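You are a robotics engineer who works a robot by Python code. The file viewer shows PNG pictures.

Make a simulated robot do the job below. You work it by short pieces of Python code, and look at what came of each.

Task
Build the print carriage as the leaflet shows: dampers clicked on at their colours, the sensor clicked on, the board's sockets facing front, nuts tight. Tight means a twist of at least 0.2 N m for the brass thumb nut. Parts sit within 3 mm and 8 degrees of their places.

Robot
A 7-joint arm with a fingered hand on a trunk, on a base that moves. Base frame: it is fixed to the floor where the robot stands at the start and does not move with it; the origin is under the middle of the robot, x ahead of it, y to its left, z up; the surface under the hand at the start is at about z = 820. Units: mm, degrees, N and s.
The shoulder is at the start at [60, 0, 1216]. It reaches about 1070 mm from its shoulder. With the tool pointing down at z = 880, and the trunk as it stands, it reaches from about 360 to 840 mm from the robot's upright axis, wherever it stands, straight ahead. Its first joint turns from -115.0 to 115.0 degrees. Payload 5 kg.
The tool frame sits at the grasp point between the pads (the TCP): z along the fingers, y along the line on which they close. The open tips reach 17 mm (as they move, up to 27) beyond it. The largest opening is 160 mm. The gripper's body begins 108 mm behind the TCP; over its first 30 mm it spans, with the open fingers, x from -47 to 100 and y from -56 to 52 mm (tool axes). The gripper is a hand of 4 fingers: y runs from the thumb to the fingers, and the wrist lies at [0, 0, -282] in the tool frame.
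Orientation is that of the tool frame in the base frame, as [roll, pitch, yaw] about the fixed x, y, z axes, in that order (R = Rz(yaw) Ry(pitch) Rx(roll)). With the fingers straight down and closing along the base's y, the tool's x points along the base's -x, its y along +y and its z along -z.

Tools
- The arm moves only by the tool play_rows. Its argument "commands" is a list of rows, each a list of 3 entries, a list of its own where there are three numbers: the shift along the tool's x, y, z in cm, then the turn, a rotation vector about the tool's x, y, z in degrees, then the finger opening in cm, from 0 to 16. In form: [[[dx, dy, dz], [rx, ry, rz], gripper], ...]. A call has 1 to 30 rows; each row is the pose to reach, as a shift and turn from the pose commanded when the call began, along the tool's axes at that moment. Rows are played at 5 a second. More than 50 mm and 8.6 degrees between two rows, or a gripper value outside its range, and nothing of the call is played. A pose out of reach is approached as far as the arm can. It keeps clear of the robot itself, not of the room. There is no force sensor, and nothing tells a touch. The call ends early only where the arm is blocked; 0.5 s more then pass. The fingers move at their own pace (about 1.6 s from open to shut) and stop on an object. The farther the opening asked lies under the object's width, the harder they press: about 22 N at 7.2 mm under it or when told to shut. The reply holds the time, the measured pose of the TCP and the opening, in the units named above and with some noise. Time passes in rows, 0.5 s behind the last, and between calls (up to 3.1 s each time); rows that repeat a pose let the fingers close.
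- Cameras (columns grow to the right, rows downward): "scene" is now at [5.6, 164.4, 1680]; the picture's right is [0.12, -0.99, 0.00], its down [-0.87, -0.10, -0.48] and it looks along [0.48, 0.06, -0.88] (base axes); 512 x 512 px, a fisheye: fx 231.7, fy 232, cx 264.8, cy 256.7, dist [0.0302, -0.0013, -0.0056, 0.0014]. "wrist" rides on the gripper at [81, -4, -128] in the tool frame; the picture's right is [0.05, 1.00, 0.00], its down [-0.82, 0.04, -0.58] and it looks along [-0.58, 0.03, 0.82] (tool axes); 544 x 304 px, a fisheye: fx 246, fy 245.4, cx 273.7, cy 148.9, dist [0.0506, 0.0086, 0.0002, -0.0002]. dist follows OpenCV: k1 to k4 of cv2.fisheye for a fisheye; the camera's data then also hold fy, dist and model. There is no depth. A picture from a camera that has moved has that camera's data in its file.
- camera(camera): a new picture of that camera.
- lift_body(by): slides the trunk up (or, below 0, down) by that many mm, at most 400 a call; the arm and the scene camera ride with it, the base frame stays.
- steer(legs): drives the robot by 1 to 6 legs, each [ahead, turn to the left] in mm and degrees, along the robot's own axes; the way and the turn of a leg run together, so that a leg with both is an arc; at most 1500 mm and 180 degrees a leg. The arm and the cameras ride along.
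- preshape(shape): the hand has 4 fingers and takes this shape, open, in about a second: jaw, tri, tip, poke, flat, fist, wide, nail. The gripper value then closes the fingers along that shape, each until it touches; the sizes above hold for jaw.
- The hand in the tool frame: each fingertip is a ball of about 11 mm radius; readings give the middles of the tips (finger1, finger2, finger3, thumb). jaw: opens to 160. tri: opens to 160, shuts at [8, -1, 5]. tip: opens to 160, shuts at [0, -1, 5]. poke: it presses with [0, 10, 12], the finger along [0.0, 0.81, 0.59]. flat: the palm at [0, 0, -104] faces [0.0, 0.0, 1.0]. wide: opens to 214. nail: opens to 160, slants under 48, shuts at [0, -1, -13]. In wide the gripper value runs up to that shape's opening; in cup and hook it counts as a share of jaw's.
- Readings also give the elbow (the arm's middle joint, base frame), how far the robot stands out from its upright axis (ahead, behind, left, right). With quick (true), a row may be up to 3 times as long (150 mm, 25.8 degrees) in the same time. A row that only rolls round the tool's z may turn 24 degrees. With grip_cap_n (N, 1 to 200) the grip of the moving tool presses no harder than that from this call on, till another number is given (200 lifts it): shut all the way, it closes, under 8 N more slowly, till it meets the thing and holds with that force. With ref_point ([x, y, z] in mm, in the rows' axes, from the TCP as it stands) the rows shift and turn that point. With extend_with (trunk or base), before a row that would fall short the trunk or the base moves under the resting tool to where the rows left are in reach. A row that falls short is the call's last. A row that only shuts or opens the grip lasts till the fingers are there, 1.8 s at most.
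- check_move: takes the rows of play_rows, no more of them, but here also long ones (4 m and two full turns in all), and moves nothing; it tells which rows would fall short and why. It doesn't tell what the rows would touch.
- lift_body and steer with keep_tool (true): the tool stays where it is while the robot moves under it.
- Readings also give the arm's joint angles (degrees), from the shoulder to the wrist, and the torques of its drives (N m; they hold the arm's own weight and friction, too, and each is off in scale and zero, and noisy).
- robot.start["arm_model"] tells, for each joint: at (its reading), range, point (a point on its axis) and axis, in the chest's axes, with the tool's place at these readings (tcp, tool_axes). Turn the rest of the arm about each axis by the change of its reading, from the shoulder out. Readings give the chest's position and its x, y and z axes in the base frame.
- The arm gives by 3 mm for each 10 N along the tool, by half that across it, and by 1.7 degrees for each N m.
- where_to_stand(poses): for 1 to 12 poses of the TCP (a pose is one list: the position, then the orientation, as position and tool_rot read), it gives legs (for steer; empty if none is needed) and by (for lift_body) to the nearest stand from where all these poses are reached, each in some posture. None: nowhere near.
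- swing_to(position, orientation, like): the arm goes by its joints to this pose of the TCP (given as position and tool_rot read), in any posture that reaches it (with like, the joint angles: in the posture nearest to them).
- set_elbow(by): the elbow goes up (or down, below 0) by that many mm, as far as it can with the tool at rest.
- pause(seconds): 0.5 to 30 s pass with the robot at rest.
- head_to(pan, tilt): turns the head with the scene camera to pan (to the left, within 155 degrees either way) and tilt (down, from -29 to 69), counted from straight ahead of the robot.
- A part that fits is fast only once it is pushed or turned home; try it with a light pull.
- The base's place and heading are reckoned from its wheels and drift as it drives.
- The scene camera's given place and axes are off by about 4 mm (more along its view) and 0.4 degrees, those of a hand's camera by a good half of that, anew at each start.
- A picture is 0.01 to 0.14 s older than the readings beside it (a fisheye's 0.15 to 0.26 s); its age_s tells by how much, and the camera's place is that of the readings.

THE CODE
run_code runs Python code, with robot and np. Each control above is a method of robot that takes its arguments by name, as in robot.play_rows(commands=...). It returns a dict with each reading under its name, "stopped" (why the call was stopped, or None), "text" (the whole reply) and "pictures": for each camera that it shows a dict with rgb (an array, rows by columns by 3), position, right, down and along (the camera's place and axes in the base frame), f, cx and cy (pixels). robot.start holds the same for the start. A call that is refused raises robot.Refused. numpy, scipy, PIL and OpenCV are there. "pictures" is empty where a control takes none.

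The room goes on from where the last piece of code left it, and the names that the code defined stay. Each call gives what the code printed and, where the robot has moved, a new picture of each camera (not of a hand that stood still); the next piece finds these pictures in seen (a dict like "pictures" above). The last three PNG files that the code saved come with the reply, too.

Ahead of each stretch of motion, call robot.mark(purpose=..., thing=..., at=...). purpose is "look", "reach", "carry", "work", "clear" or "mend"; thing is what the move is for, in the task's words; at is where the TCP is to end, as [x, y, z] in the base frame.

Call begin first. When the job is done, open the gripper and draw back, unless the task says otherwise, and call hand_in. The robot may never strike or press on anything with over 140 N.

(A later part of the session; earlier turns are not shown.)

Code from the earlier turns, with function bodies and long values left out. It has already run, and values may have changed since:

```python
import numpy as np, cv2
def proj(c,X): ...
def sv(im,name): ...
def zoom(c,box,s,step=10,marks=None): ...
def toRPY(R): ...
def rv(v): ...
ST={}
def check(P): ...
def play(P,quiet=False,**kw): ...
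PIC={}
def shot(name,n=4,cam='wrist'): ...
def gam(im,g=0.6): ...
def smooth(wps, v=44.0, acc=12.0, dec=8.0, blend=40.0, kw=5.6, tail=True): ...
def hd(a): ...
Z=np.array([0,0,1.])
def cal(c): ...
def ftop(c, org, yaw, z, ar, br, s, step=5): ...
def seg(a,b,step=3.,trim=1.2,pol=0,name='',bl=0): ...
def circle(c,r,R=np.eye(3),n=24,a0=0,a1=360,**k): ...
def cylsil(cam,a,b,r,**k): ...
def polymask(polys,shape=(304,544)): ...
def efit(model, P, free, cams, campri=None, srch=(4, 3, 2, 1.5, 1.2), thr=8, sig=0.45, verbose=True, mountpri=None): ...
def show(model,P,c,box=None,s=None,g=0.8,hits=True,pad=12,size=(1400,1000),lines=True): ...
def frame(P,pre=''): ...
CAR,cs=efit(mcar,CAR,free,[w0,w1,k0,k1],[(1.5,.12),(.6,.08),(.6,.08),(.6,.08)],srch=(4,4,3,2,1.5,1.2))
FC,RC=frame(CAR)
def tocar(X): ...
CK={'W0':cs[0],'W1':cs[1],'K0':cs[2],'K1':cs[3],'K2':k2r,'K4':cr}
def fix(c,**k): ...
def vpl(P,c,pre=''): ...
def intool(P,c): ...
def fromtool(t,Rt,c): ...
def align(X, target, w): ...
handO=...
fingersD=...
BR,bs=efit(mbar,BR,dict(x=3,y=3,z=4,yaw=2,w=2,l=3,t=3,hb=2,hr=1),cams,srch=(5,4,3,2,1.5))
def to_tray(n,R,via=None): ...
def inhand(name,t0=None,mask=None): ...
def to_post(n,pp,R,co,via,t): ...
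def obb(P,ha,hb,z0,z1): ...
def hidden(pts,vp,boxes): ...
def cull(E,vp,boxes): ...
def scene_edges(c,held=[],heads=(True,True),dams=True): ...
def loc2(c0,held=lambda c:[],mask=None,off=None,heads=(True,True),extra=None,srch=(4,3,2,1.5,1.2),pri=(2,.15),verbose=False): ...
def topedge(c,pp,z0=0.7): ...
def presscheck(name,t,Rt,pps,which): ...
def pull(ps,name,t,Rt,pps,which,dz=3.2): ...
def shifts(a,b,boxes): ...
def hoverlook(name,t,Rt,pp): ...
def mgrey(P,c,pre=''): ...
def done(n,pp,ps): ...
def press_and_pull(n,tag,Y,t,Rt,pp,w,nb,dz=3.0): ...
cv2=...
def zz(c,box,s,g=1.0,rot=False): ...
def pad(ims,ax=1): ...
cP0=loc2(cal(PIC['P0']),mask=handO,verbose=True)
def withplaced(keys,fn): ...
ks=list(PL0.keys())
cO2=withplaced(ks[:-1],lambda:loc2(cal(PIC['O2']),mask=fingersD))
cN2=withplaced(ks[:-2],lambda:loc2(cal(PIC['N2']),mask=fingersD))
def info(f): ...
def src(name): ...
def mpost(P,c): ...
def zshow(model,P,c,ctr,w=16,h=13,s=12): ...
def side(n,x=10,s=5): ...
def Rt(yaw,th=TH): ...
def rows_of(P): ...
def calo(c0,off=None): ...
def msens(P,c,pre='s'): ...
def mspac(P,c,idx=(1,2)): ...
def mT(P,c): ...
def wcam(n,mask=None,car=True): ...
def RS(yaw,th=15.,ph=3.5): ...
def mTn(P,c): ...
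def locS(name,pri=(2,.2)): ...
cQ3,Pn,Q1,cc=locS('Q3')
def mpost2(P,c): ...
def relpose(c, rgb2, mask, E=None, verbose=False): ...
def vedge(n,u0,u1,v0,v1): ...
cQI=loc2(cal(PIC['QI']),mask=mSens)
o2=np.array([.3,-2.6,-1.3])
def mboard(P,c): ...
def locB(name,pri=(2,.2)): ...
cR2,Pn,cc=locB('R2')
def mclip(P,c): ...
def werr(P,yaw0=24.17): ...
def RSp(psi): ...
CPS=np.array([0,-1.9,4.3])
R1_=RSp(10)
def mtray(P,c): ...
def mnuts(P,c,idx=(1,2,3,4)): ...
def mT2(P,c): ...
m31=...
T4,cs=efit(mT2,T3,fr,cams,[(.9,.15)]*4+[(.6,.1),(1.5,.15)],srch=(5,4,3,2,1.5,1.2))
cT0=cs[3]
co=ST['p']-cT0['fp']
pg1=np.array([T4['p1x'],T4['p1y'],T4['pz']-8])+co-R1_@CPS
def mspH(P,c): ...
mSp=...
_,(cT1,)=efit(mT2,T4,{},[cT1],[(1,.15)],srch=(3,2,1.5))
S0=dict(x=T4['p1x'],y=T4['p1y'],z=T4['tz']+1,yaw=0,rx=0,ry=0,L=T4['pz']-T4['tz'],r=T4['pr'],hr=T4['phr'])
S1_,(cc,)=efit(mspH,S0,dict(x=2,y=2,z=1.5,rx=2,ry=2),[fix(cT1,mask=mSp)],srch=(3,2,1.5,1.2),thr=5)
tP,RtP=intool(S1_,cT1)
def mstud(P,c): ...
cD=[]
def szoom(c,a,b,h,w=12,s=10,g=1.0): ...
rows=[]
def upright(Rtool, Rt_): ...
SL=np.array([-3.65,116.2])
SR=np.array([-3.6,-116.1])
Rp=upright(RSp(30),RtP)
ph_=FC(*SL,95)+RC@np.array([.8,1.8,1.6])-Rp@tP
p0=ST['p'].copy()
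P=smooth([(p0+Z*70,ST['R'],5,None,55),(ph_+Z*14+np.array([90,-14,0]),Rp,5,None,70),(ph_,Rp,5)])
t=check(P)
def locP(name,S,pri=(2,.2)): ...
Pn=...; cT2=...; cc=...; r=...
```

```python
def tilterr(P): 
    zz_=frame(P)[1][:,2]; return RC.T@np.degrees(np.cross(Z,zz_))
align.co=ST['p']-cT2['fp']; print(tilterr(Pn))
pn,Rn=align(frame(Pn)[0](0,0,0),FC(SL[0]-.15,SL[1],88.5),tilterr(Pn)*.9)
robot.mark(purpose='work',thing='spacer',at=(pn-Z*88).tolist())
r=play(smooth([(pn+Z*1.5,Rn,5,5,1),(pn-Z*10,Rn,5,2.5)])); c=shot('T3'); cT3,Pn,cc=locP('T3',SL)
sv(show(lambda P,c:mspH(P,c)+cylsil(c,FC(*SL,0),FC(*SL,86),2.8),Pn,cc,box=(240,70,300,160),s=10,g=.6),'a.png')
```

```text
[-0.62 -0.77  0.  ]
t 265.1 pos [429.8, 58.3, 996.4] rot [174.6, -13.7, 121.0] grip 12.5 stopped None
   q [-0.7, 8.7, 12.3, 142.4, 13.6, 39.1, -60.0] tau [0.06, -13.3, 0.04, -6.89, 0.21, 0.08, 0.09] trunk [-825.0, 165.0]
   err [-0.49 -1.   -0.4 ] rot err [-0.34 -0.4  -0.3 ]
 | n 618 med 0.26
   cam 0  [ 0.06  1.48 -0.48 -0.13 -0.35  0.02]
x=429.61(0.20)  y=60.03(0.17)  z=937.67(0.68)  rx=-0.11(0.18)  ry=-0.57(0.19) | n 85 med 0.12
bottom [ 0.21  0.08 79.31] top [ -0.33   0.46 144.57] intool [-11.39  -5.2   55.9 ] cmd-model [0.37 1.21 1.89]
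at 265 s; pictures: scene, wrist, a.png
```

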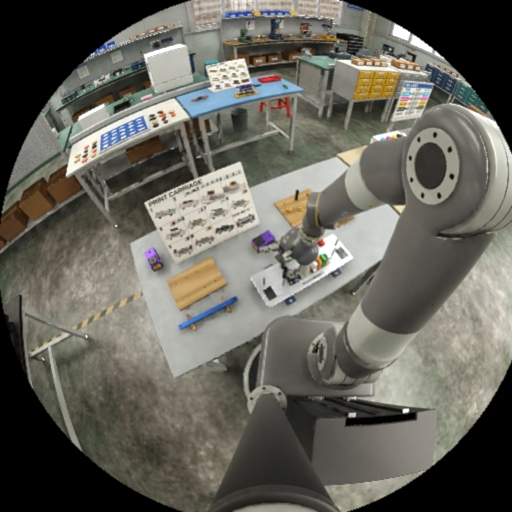

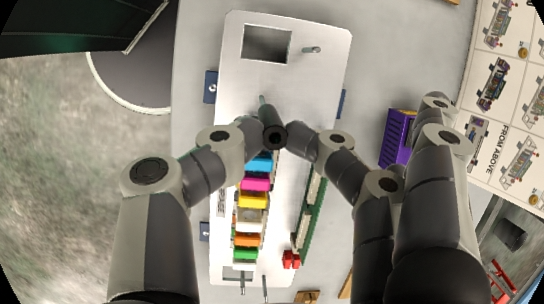

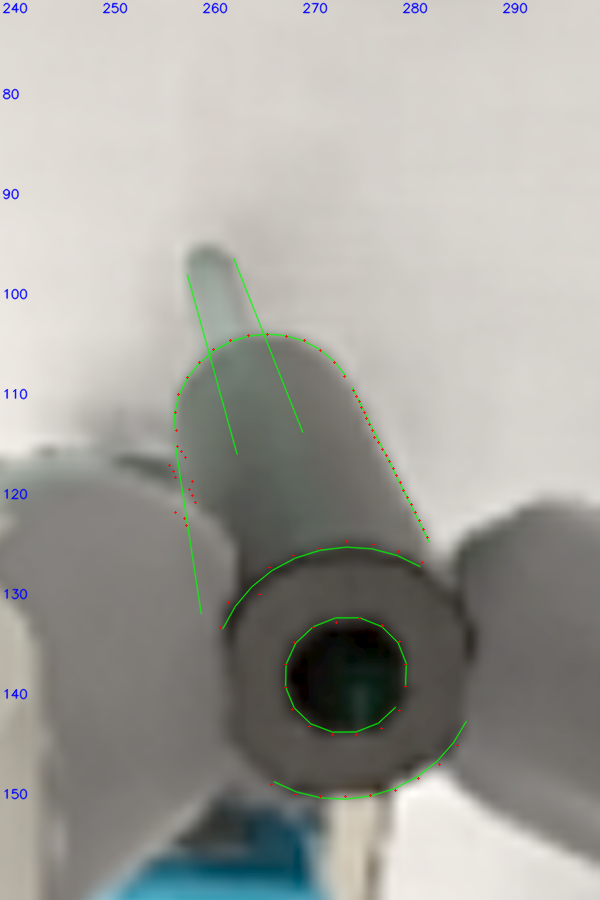

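```python
p1=ST['p']+RC@np.array([0,-.2,-80.3])
P=smooth([(p1+Z*8,Rn,5,12,2),(p1,Rn,5,4)]); t=check(P); print(len(P),t)
if t.startswith('every'):
    r=play(P); c=shot('T4'); cT4,Pn,cc=locP('T4',SL)
    sv(zoom(cT4,(180,40,400,260),4.5,20),'a.png')
```

```text
10 every row is in reach

t 267.4 pos [430.0, 59.4, 917.8] rot [174.7, -14.0, 121.1] grip 13.1 stopped None
   q [-0.4, 22.8, 12.5, 142.7, 24.2, 23.3, -65.1] tau [-0.4, -13.85, -0.66, -4.55, -0.26, -0.67, 0.21] trunk [-825.0, 165.0]
   err [-0.37  0.29  1.3 ] rot err [-0.14 -0.16 -0.18]
 | n 444 med 0.26
   cam 0  [-0.21  0.43 -0.23  0.05 -0.38 -0.11]
x=429.72(0.19)  y=59.70(0.17)  z=859.08(0.68)  rx=0.55(0.18)  ry=-0.50(0.18) | n 81 med 0.09
bottom [ 0.18 -0.27  0.72] top [-0.6  -0.61 65.98] intool [-11.39  -4.92  56.49] cmd-model [ 0.76  1.84 -0.35]
at 267 s; pictures: scene, wrist, a.png
```

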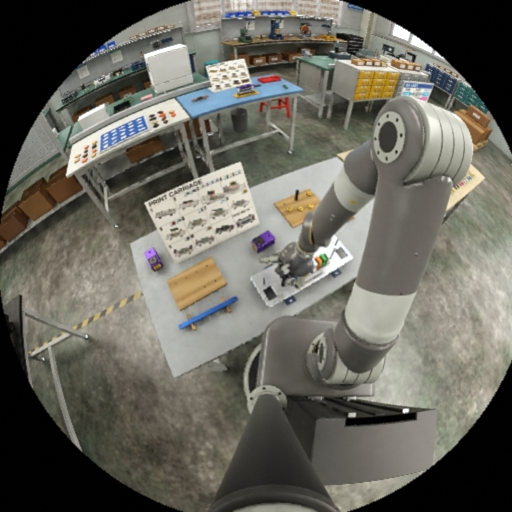

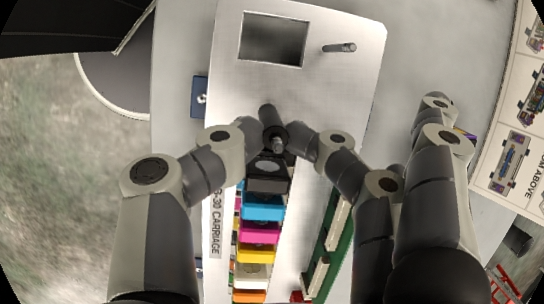

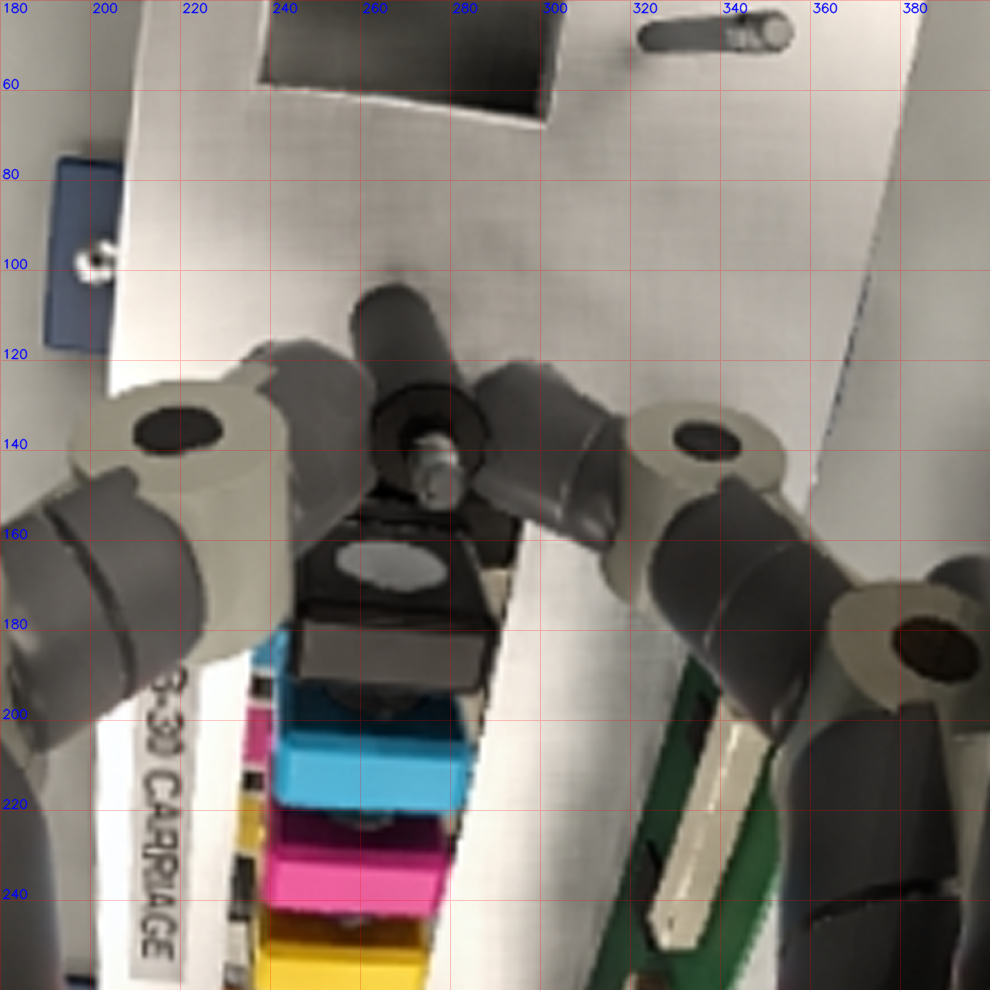

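```python
pr=ST['p']+Z*1.8
robot.mark(purpose='clear',thing='spacer',at=(pr+Z*52).tolist())
play([(pr,Rn,5),(pr,Rn,29),(pr,Rn,29)],quiet=True)
R2_=RSp(-3); pg2=np.array([T4['p2x'],T4['p2y'],T4['pz']-8])+np.array([-1.5,3.2,2.2])-R2_@CPS; print(pg2)
robot.mark(purpose='reach',thing='spacer',at=pg2.tolist())
P=smooth([(pr+Z*66,Rn,30,None,20),(pg2+Z*42+np.array([-30,8,0]),R2_,32,None,25),(pg2+Z*28,R2_,32)])
t=check(P+[(pg2,R2_,30)]); print(len(P),t)
if t.startswith('every'):
    r=play(P); c=shot('U0'); 
    cU0=dict(calo(PIC['U0'],o2),mask=m31,sps=(2,))
    T5,(cU0,)=efit(mT2,T4,dict(p2x=1,p2y=1,pz=.5),[cU0],[(1.5,.2)],srch=(4,3,2,1.5,1.2)); print(ST['p']-cU0['fp'])
    sv(show(mT2,T5,cU0,box=(100,0,360,260),s=4),'a.png')
```

```text
[885.78 -70.88 894.13]
18 every row is in reach

t 273.0 pos [886.3, -72.1, 921.0] rot [176.0, -13.9, 88.2] grip 30.0 stopped None
   q [-4.8, 70.1, -6.0, 43.0, -0.2, 78.3, -37.8] tau [-0.23, -36.3, -0.78, -11.83, 0.56, -0.21, 0.19] trunk [-825.0, 165.0]
   err [ 0.52 -1.22 -1.13] rot err [-0.06  0.12  0.23]
p2x=885.77(0.15)  p2y=-72.81(0.22)  pz=895.93(0.43) | n 229 med 0.14
   cam 0  [ 0.51  1.13  0.19 -0.15 -0.03  0.06]
[-0.98  2.71  1.91]
at 273 s; pictures: scene, wrist, a.png
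```

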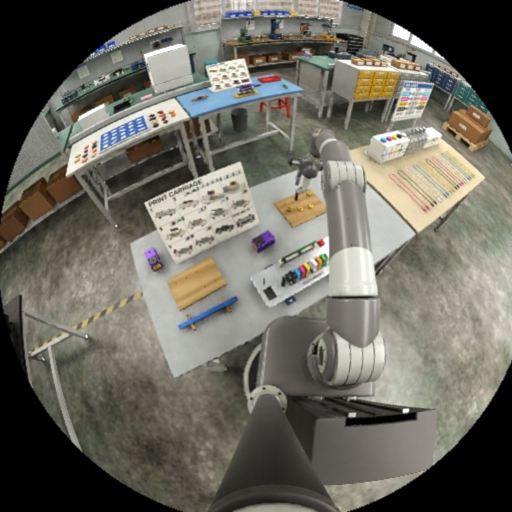

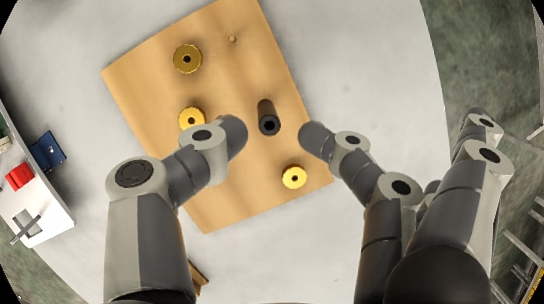

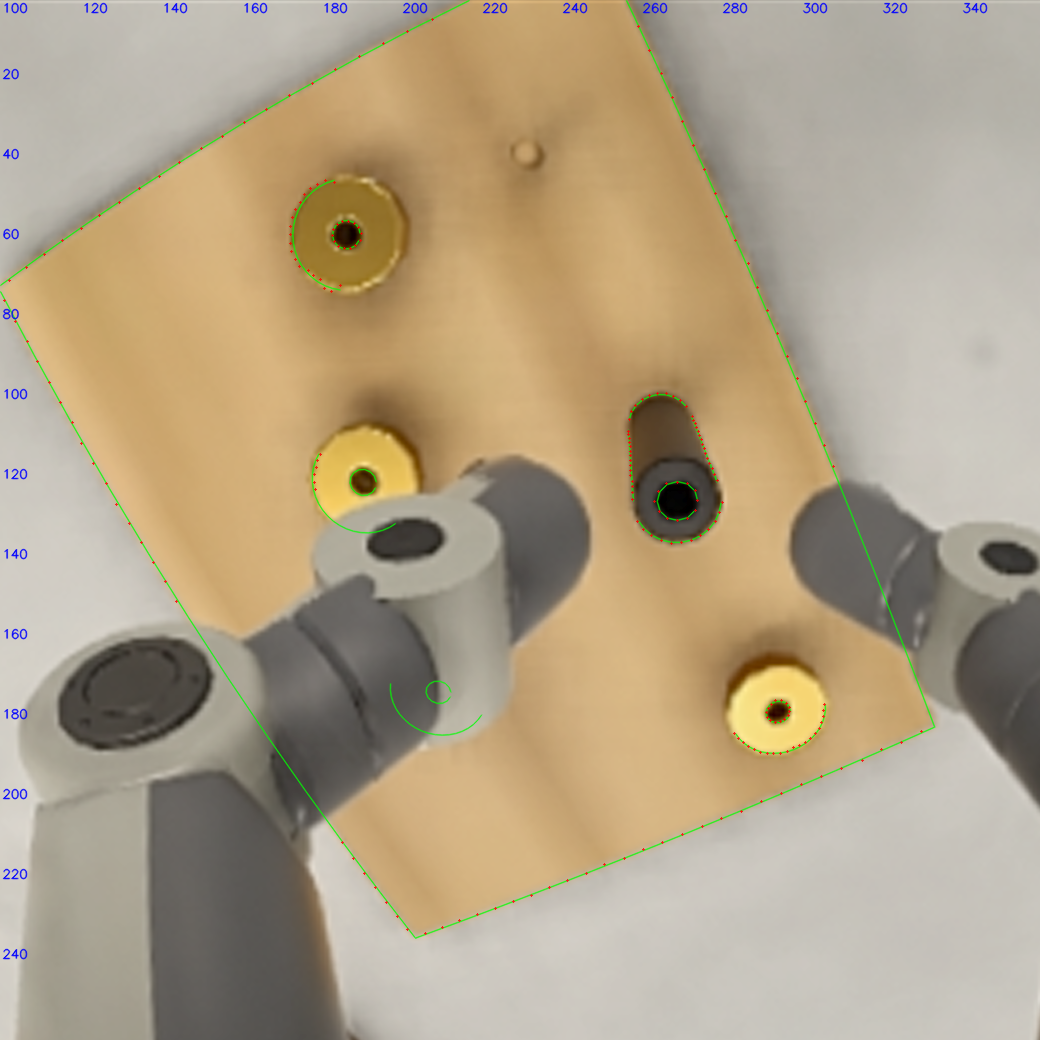

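```python
co=ST['p']-cU0['fp']
pg2=np.array([T5['p2x'],T5['p2y'],T4['pz']-8])+co-R2_@CPS-hd(-3)*.7
r=play(smooth([(pg2,R2_,27)],v=14,tail=False)+[(pg2,R2_,5)]); print(r['fingertips'])
c=shot('U1')
cU1=calo(PIC['U1'],cU0['position']-cal(PIC['U0'])['position']); cU1.update(mask=mSp|polymask([[(255,95),(288,95),(288,155),(255,155)]]),sps=())
_,(cU1,)=efit(mT2,T4,{},[cU1],[(1,.15)],srch=(3,2,1.5))
S0=dict(S0,x=T5['p2x'],y=T5['p2y'],z=T4['tz']+2)
S1_,(cc,)=efit(mspH,S0,dict(x=2,y=2,z=1.,rx=2,ry=2),[fix(cU1,mask=mSp)],srch=(3,2,1.5,1.2),thr=5)
tP,RtP=intool(S1_,cU1); print(tP)
Rp=upright(RSp(22),RtP); ph_=FC(*SR,94)+RC@np.array([.3,1.6,1.9])-Rp@tP; print(ph_,toRPY(Rp))
p0=ST['p'].copy()
P=smooth([(p0+Z*14,ST['R'],5,10,2),(p0+Z*75,ST['R'],5,None,50),(ph_+Z*14+np.array([80,20,0]),Rp,5,None,60),(ph_,Rp,5)])
t=check(P); print(len(P),t)
if t.startswith('every') and 10<r['grip_width']<15 and abs(tP[0]+11.3)<2.5:
    robot.mark(purpose='carry',thing='spacer',at=(ph_-Z*94).tolist())
    r=play(P+[P[-1]]); print(r['fingertips']); c=shot('U2'); cU2,Pn,cc=locP('U2',SR)
    sv(pad([show(lambda P,c:cU2['E'],CAR,cU2,box=(150,0,390,304),s=3),show(lambda P,c:mspH(P,c)+cylsil(c,FC(*SR,0),FC(*SR,86),2.8),Pn,cc,box=(240,70,300,160),s=10,g=.6)]),'a.png')
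```

```text
t 275.4 pos [886.1, -72.0, 893.5] rot [175.9, -13.9, 88.2] grip 12.8 stopped None
   q [-4.6, 72.5, -5.6, 42.3, 0.5, 76.0, -37.5] tau [-0.3, -35.06, -0.43, -12.21, 0.49, -0.15, 0.15] trunk [-825.0, 165.0]
   err [ 0.46 -0.81 -0.34] rot err [-0.06  0.02  0.21]
[[30.4, 110.5, -3.8], [0.1, 14.2, 4.8], [-30.7, 110.7, -3.9], [-0.4, -17.3, 3.0]]
 | n 173 med 0.18
   cam 0  [ 0.74 -1.74 -1.12 -0.13 -0.12  0.04]
x=886.26(0.14)  y=-72.66(0.22)  z=833.29(0.78)  rx=-0.03(0.21)  ry=0.22(0.17) | n 85 med 0.09
[-11.92  -5.31  56.81]
[ 525.85 -152.01 1012.51] [175.55 -13.83 113.08]
17 every row is in reach

t 279.1 pos [525.4, -153.1, 1011.1] rot [175.4, -13.9, 113.1] grip 12.5 stopped None
   q [13.5, 21.8, -1.5, 118.4, 2.0, 57.2, -77.2] tau [-1.08, -19.67, -0.36, -9.3, 0.14, 0.26, 0.06] trunk [-825.0, 165.0]
   err [-0.45 -1.09 -1.41] rot err [ 0.12 -0.1  -0.01]
[[30.1, 95.5, 4.6], [0.1, 14.2, 4.8], [-29.4, 94.8, 4.2], [-0.4, -17.3, 3.0]]
 | n 339 med 0.22
   cam 0  [ 0.19  1.81  0.46  0.12 -0.11 -0.14]
x=524.60(0.18)  y=-151.74(0.19)  z=953.40(0.66)  rx=0.07(0.19)  ry=-0.21(0.18) | n 85 med 0.11
bottom [ 0.11  0.27 95.04] top [ -0.14   0.3  160.31] intool [-11.94  -5.38  56.13] cmd-model [0.29 1.34 1.52]
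at 279 s; pictures: scene, wrist, a.png
```

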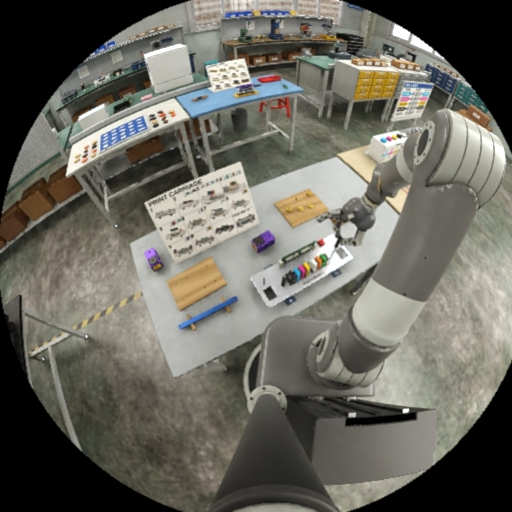

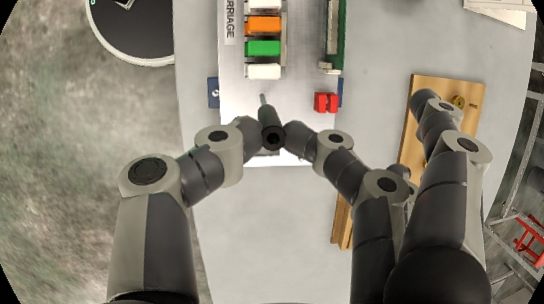

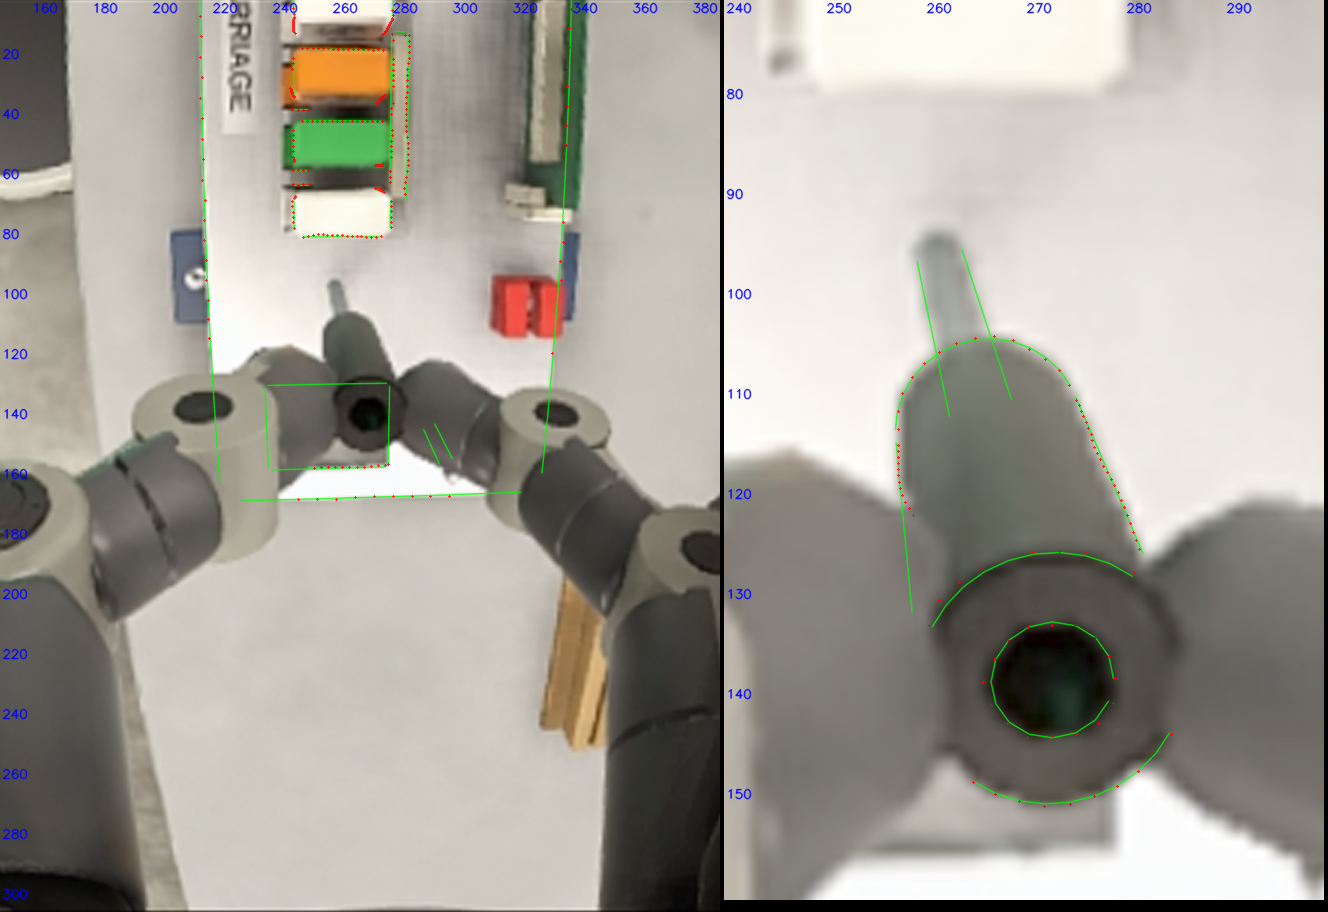

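```python
align.co=ST['p']-cU2['fp']
pn,Rn=align(frame(Pn)[0](0,0,0),FC(SR[0]-.1,SR[1],88.5),tilterr(Pn)*.5)
robot.mark(purpose='work',thing='spacer',at=(pn-Z*88).tolist())
r=play(smooth([(pn+Z*1.5,Rn,5,5,1),(pn-Z*10,Rn,5,3)])); c=shot('U3'); cU3,Pn,cc=locP('U3',SR)
zb=tocar(frame(Pn)[0](0,0,0))
if zb[2]<80.7 and np.hypot(*(zb[:2]-SR))<1:
    p1=ST['p']-Z*(zb[2]+.3)
    r=play(smooth([(p1+Z*8,Rn,5,12,2),(p1,Rn,5,4)])); c=shot('U4'); cU4,Pn,cc=locP('U4',SR)
    sv(zoom(cU4,(180,40,400,260),4.5,20),'a.png')
```

```text
t 280.9 pos [526.2, -153.7, 994.0] rot [175.5, -13.9, 113.0] grip 12.5 stopped None
   q [13.7, 23.6, -1.2, 118.8, 3.2, 54.8, -77.2] tau [-1.24, -20.69, 0.49, -8.38, 0.25, 0.06, 0.13] trunk [-825.0, 165.0]
   err [ 0.33 -1.39 -1.97] rot err [ 0.12 -0.12 -0.09]
 | n 340 med 0.21
   cam 0  [-0.98  1.01  0.85  0.22  0.02 -0.16]
x=523.69(0.17)  y=-152.35(0.18)  z=937.54(0.66)  rx=0.53(0.18)  ry=-0.00(0.17) | n 88 med 0.13
bottom [-0.97  0.09 79.18] top [ -1.22  -0.46 144.45] intool [-11.46  -5.22  56.1 ] cmd-model [1.27 1.85 1.  ]
t 283.2 pos [525.6, -152.4, 919.6] rot [175.4, -13.9, 113.1] grip 12.7 stopped None
   q [15.3, 32.9, 0.5, 119.1, 8.8, 43.8, -77.9] tau [0.17, -18.35, -1.46, -6.32, -0.33, -1.12, -0.06] trunk [-825.0, 165.0]
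   err [-0.27 -0.09  3.1 ] rot err [ 0.16 -0.21 -0.01]
 | n 297 med 0.21
   cam 0  [-0.41  1.57  0.59 -0.05 -0.04 -0.12]
x=523.95(0.18)  y=-151.91(0.19)  z=860.33(0.70)  rx=0.15(0.19)  ry=-0.07(0.17) | n 80 med 0.13
bottom [-0.55  0.38  1.96] top [-0.69  0.26 67.23] intool [-11.88  -5.29  56.44] cmd-model [ 0.81  0.96 -1.7 ]
at 283 s; pictures: scene, wrist, a.png
```

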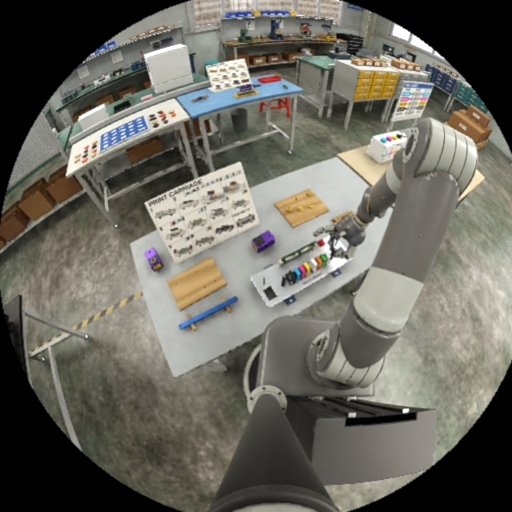

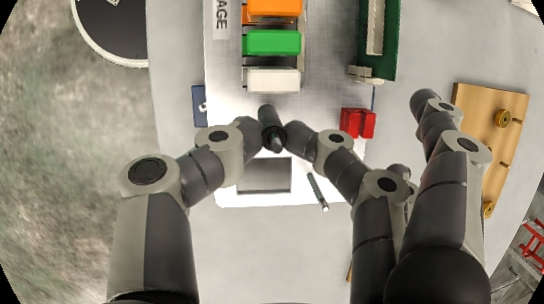

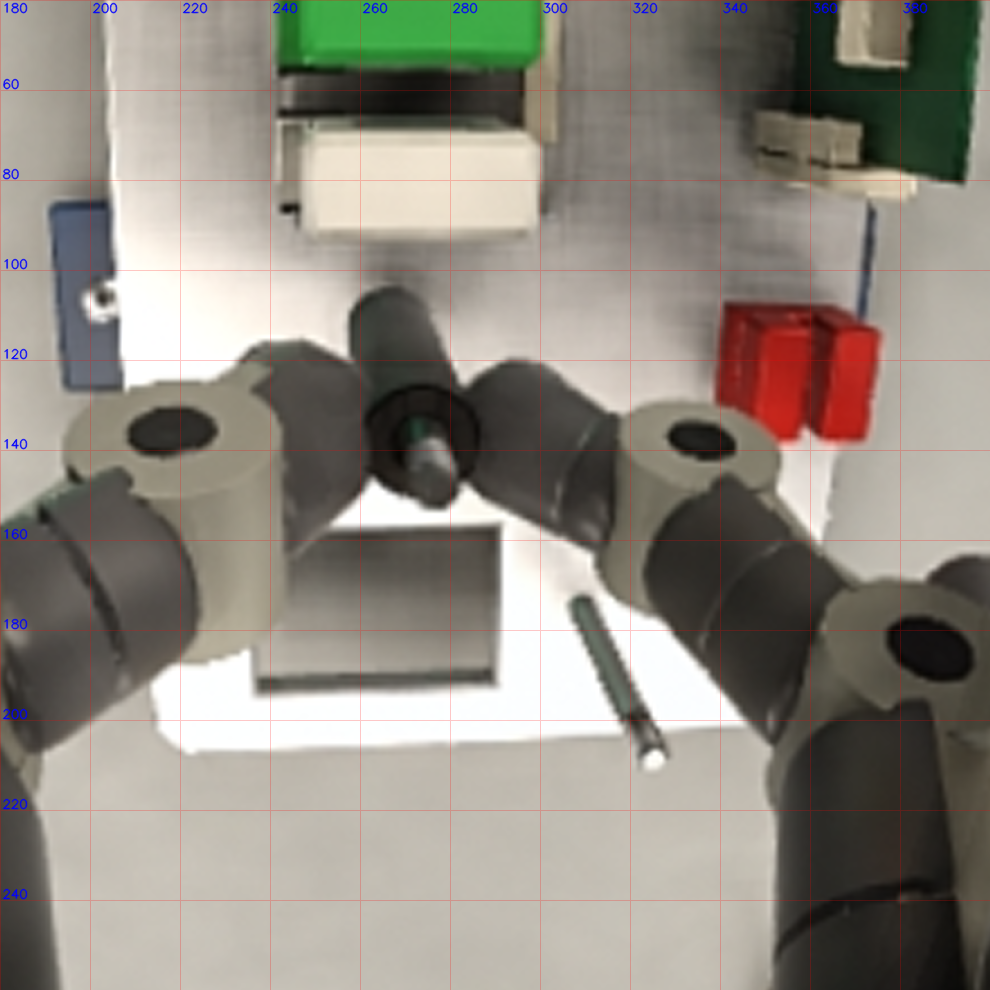

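```python
Fb,Rb=frame(BR); ims=[]
for n in PIC:
    c=PIC[n]
    if c['rgb'].shape[0]!=304: continue
    u=proj(c,np.array([Fb(0,b,0) for b in(-116,0,116)])); d=np.linalg.norm(c['position']-Fb(0,0,0))
    if d<430 and ((u[:,0]>0)&(u[:,0]<544)&(u[:,1]>0)&(u[:,1]<304)).sum()>=2: print(n,np.round(Rb.T@(c['position']-Fb(0,0,0))),np.round(u).tolist())
s=PIC['S8']; sv(pad([ftop(s,Fb(0,0,0),24.2,833,(-80,260),(-170,170),2.4,20)]),'a.png')
```

```text
D0 [ 94. 150. 228.] [[189.0, 202.0], [177.0, 133.0], [168.0, 28.0]]
D1 [ 92. 150. 147.] [[175.0, 251.0], [152.0, 181.0], [125.0, 47.0]]
D2 [ 92. 149. 147.] [[175.0, 251.0], [152.0, 181.0], [125.0, 47.0]]
D3 [ 92. 149. 147.] [[175.0, 251.0], [152.0, 181.0], [125.0, 47.0]]
E0 [ 98.  50. 189.] [[165.0, 165.0], [148.0, 54.0], [144.0, -95.0]]
E1 [ 99.  48. 151.] [[150.0, 189.0], [122.0, 67.0], [114.0, -113.0]]
F0 [ 195. -158.  188.] [[470.0, 89.0], [424.0, 180.0], [387.0, 238.0]]
I0 [190. -56. 189.] [[502.0, -16.0], [462.0, 101.0], [417.0, 188.0]]
I1 [191. -58. 150.] [[538.0, -9.0], [487.0, 122.0], [431.0, 213.0]]
J0 [ 114. -160.  188.] [[404.0, 75.0], [365.0, 178.0], [336.0, 240.0]]
J1 [ 116. -161.  150.] [[428.0, 95.0], [377.0, 206.0], [343.0, 265.0]]
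M0 [188.  -6. 188.] [[513.0, -71.0], [480.0, 51.0], [434.0, 154.0]]
M1 [188. -10. 149.] [[550.0, -71.0], [508.0, 69.0], [451.0, 180.0]]
N0 [111. -62. 189.] [[430.0, -44.0], [394.0, 92.0], [357.0, 190.0]]
N1 [111. -61. 151.] [[461.0, -49.0], [414.0, 112.0], [366.0, 215.0]]
O0 [ 194. -107.  190.] [[489.0, 38.0], [444.0, 144.0], [403.0, 216.0]]
O1 [ 192. -106.  150.] [[521.0, 50.0], [464.0, 167.0], [413.0, 241.0]]
at 283 s; pictures: a.png
```

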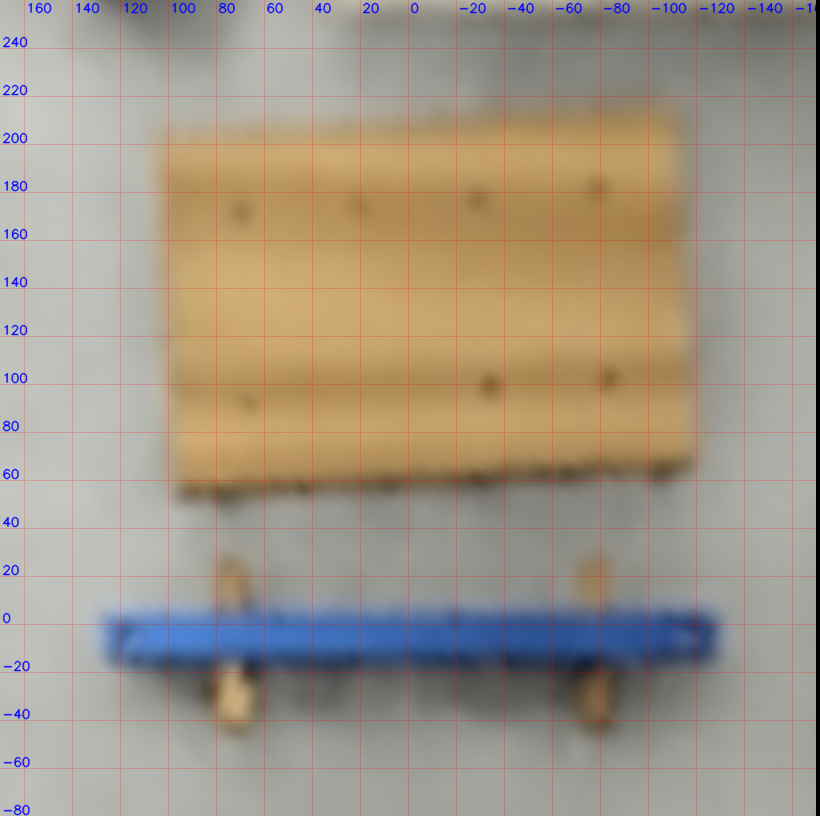

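```python
sv(pad([gam(zoom(PIC['O0'],(380,20,510,240),4.5,20),.7),gam(zoom(PIC['N1'],(340,20,470,240),4.5,20),.7)]),'a.png')
ims=[ftop(cal(PIC[n]),Fb(0,0,0),24.2,833,(-30,200),(-130,130),2.6,20) for n in('O0','N0')]
sv(pad(ims),'b.png')
```

```text
at 283 s; pictures: a.png, b.png
```

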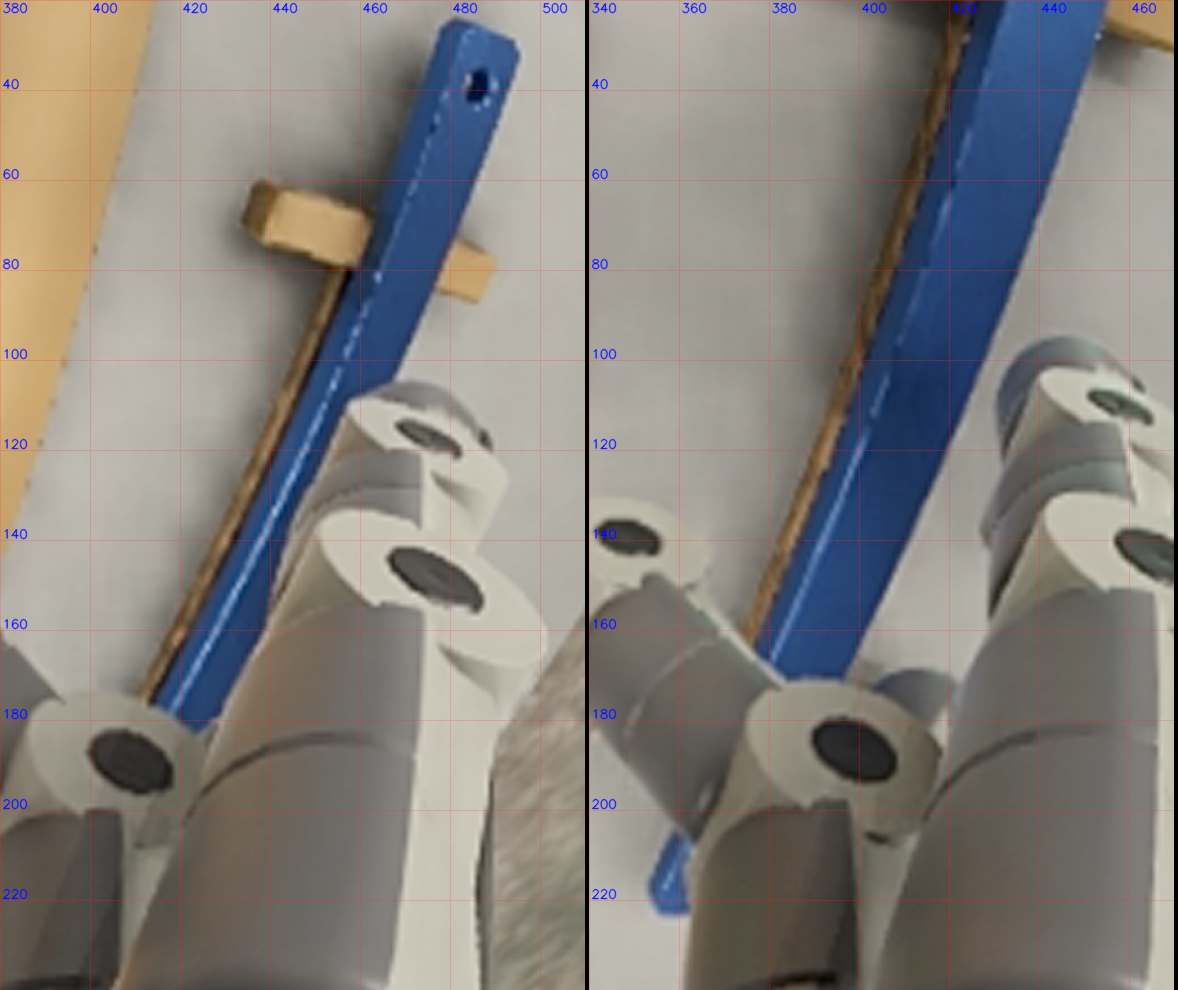

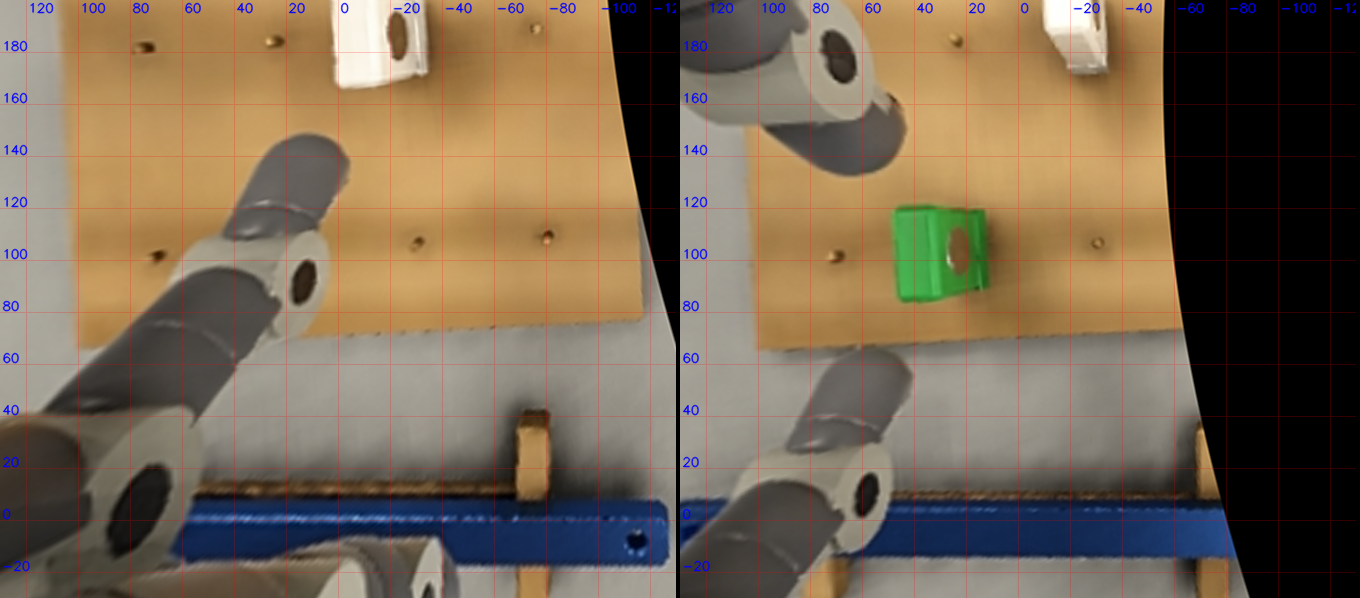

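```python
def mbar2(P,c):
    F,R=frame(P); v=vpl(P,c); w,l,t=P['w'],P['l'],P['t']; E=[]
    for s in(1,-1):
        if v[0]*s>w+3:   # side face seen: its lower edge, beyond the blocks only
            E+=[seg(F(s*w,e*84,-t),F(s*w,e*(l-4),-t),4,name='low') for e in(1,-1)]
        else: E+=[seg(F(s*w,-l+4,0),F(s*w,l-4,0),5,name='edge')]
        if v[1]*s<l: E+=[seg(F(-w+3,s*l,0),F(w-3,s*l,0),1.5,0,name='end')]
        E+=[circle(F(0,s*P['hb'],0),P['hr'],R,14,name='hole')]
    return E
def mblocks(P,c):
    F,R=frame(dict(x=P['bx'],y=P['by'],z=P['bz'],yaw=P['byaw'])); E=[]; v=R.T@(c['position']-F(0,0,0))
    for e in(1,-1):
        b=e*P['bb']
        for s in(1,-1):
            if (v[1]-b-s*P['bw'])*s<0:
                E+=[seg(F(q*20,b+s*P['bw'],0),F(q*(P['bl']-2),b+s*P['bw'],0),2,0,name='blk') for q in(1,-1)]
            if v[0]*s<P['bl']: E+=[seg(F(s*P['bl'],b-P['bw']+1.5,0),F(s*P['bl'],b+P['bw']-1.5,0),2,0,name='blkend')]
    return E
mBB=lambda P,c:mbar2(P,c)+mblocks(P,c)
BB=dict(BR,rx=0,ry=0,bx=BR['x'],by=BR['y'],bz=834.5,byaw=24.2,bb=74.5,bw=6,bl=35)
o3=np.array([.6,-2.4,-.8])
camsB=[dict(calo(PIC[n],o3),mask=handO,name=n) for n in('D2','E0','I0','J0','M0','N0','O0','F0')]
frB=dict(x=3,y=3,z=3,yaw=1,w=1,l=2,t=1,hb=1,hr=.5,bx=3,by=3,bz=2,byaw=1,bb=2,bw=1,bl=3)
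BB1,csB=efit(mBB,BB,frB,camsB,[(.9,.15)]*len(camsB),srch=(5,4,3,2,1.5,1.2))
sv(pad([show(mBB,BB1,csB[i],size=(460,1000)) for i in(0,2,6)]),'a.png')
```

```text
x=350.90(0.59)  y=355.68(0.39)  z=841.55(0.68)  yaw=24.18(0.08)  w=8.88(0.12)  l=127.62(0.42)  t=7.09(0.31)  hb=115.83(0.35)  hr=3.39(0.10)  bx=350.77(1.97)  by=356.00(0.94)  bz=832.80(0.74)  byaw=24.07(0.12)  bb=75.92(0.24)  bw=5.77(0.26)  bl=34.90(2.15) | n 477 med 0.1
   cam 0 D2 [ 0.97  0.1  -0.65  0.   -0.09 -0.06]
   cam 1 E0 [ 0.34 -0.23  0.08 -0.07 -0.03 -0.08]
   cam 2 I0 [-0.06 -0.24 -0.16  0.04  0.02  0.08]
   cam 3 J0 [-0.67 -0.52  0.17 -0.    0.02  0.04]
   cam 4 M0 [-0.18  0.34  0.06  0.07  0.03  0.05]
   cam 5 N0 [-0.1   0.54  0.14  0.03  0.03 -0.  ]
   cam 6 O0 [-0.04  0.03  0.4  -0.02  0.05  0.04]
   cam 7 F0 [-0.34  0.13  0.45 -0.01  0.05 -0.02]
at 283 s; pictures: a.png
```

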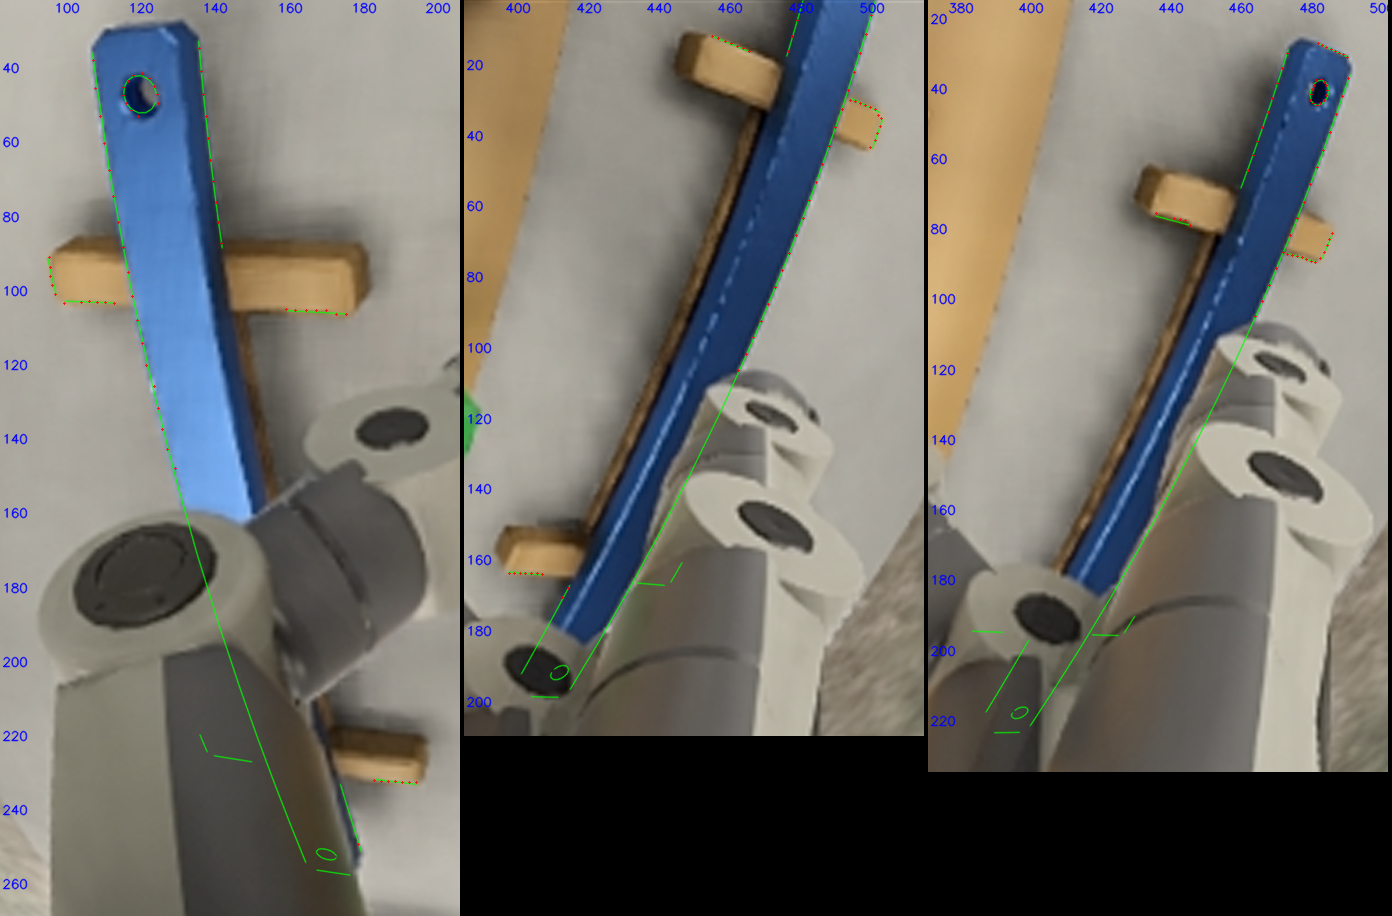

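```python
pr=ST['p']+Z*3.2
robot.mark(purpose='clear',thing='spacer',at=(pr+Z*55).tolist())
play([(pr,Rn,5),(pr,Rn,29),(pr,Rn,29)],quiet=True)
RBa=RS(BB1['yaw'],6,7); Fb,Rb=frame(BB1); CPA=np.array([0,-1.5,4.3])
pgA=Fb(0,0,-3.8)+np.array([-1,2.8,1.2])-RBa@CPA; print(pgA)
robot.mark(purpose='reach',thing='bar',at=pgA.tolist())
P=smooth([(pr+Z*70,Rn,30,None,20),(np.array([405.,200,985]),RS(24,9,6),32,None,90),(pgA+Z*50+np.array([5,-15,0]),RBa,34,None,25),(pgA+Z*27,RBa,34)])
t=check(P+[(pgA,RBa,30)]); print(len(P),t)
if t.startswith('every'):
    r=play(P); c=shot('V0'); 
    cV0=dict(calo(PIC['V0'],o3),mask=m31,name='V0')
    BB2,csB2=efit(mBB,BB1,frB,camsB+[cV0],[(.9,.15)]*(len(camsB)+1),srch=(4,3,2,1.5,1.2)); cV0=csB2[-1]; print(ST['p']-cV0['fp'])
    sv(pad([show(mBB,BB2,cV0,box=(200,0,350,270),s=4),zoom(cV0,(200,0,350,270),4,20)]),'a.png')
```

```text
[350.97 358.47 843.38]
22 every row is in reach

t 289.7 pos [352.6, 356.9, 868.9] rot [172.8, -5.8, 114.7] grip 32.4 stopped None
   q [-69.6, 34.1, 0.0, 130.2, 6.6, 7.5, 23.0] tau [-0.11, -21.18, -0.16, -4.75, -0.1, -0.67, 0.17] trunk [-825.0, 165.0]
   err [ 1.63 -1.57 -1.48] rot err [-0.07 -0.21 -0.23]
x=350.57(0.45)  y=355.58(0.36)  z=841.01(0.56)  yaw=24.16(0.07)  w=8.96(0.08)  l=127.89(0.37)  t=6.96(0.23)  hb=115.97(0.32)  hr=3.37(0.09)  bx=350.53(0.46)  by=355.91(0.35)  bz=832.71(0.62)  byaw=24.02(0.10)  bb=76.04(0.21)  bw=5.65(0.20)  bl=34.60(0.19) | n 588 med 0.11
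   cam 0 D2 [ 0.84  0.29 -0.69 -0.01 -0.11 -0.07]
   cam 1 E0 [ 0.19 -0.22  0.08 -0.06 -0.03 -0.08]
   cam 2 I0 [ 0.01 -0.24 -0.25  0.03  0.01  0.05]
   cam 3 J0 [-0.6  -0.77  0.19 -0.03  0.02  0.03]
   cam 4 M0 [-0.11  0.33  0.01  0.06  0.02  0.04]
   cam 5 N0 [-0.29  0.48  0.    0.04  0.02  0.  ]
   cam 6 O0 [ 0.01 -0.1   0.33 -0.03  0.04  0.04]
   cam 7 F0 [-0.3  -0.05  0.37 -0.02  0.04 -0.01]
   cam 8 V0 [0.31 0.3  0.03 0.07 0.03 0.09]
[-2.2   2.42  2.06]
at 290 s; pictures: scene, wrist, a.png
```

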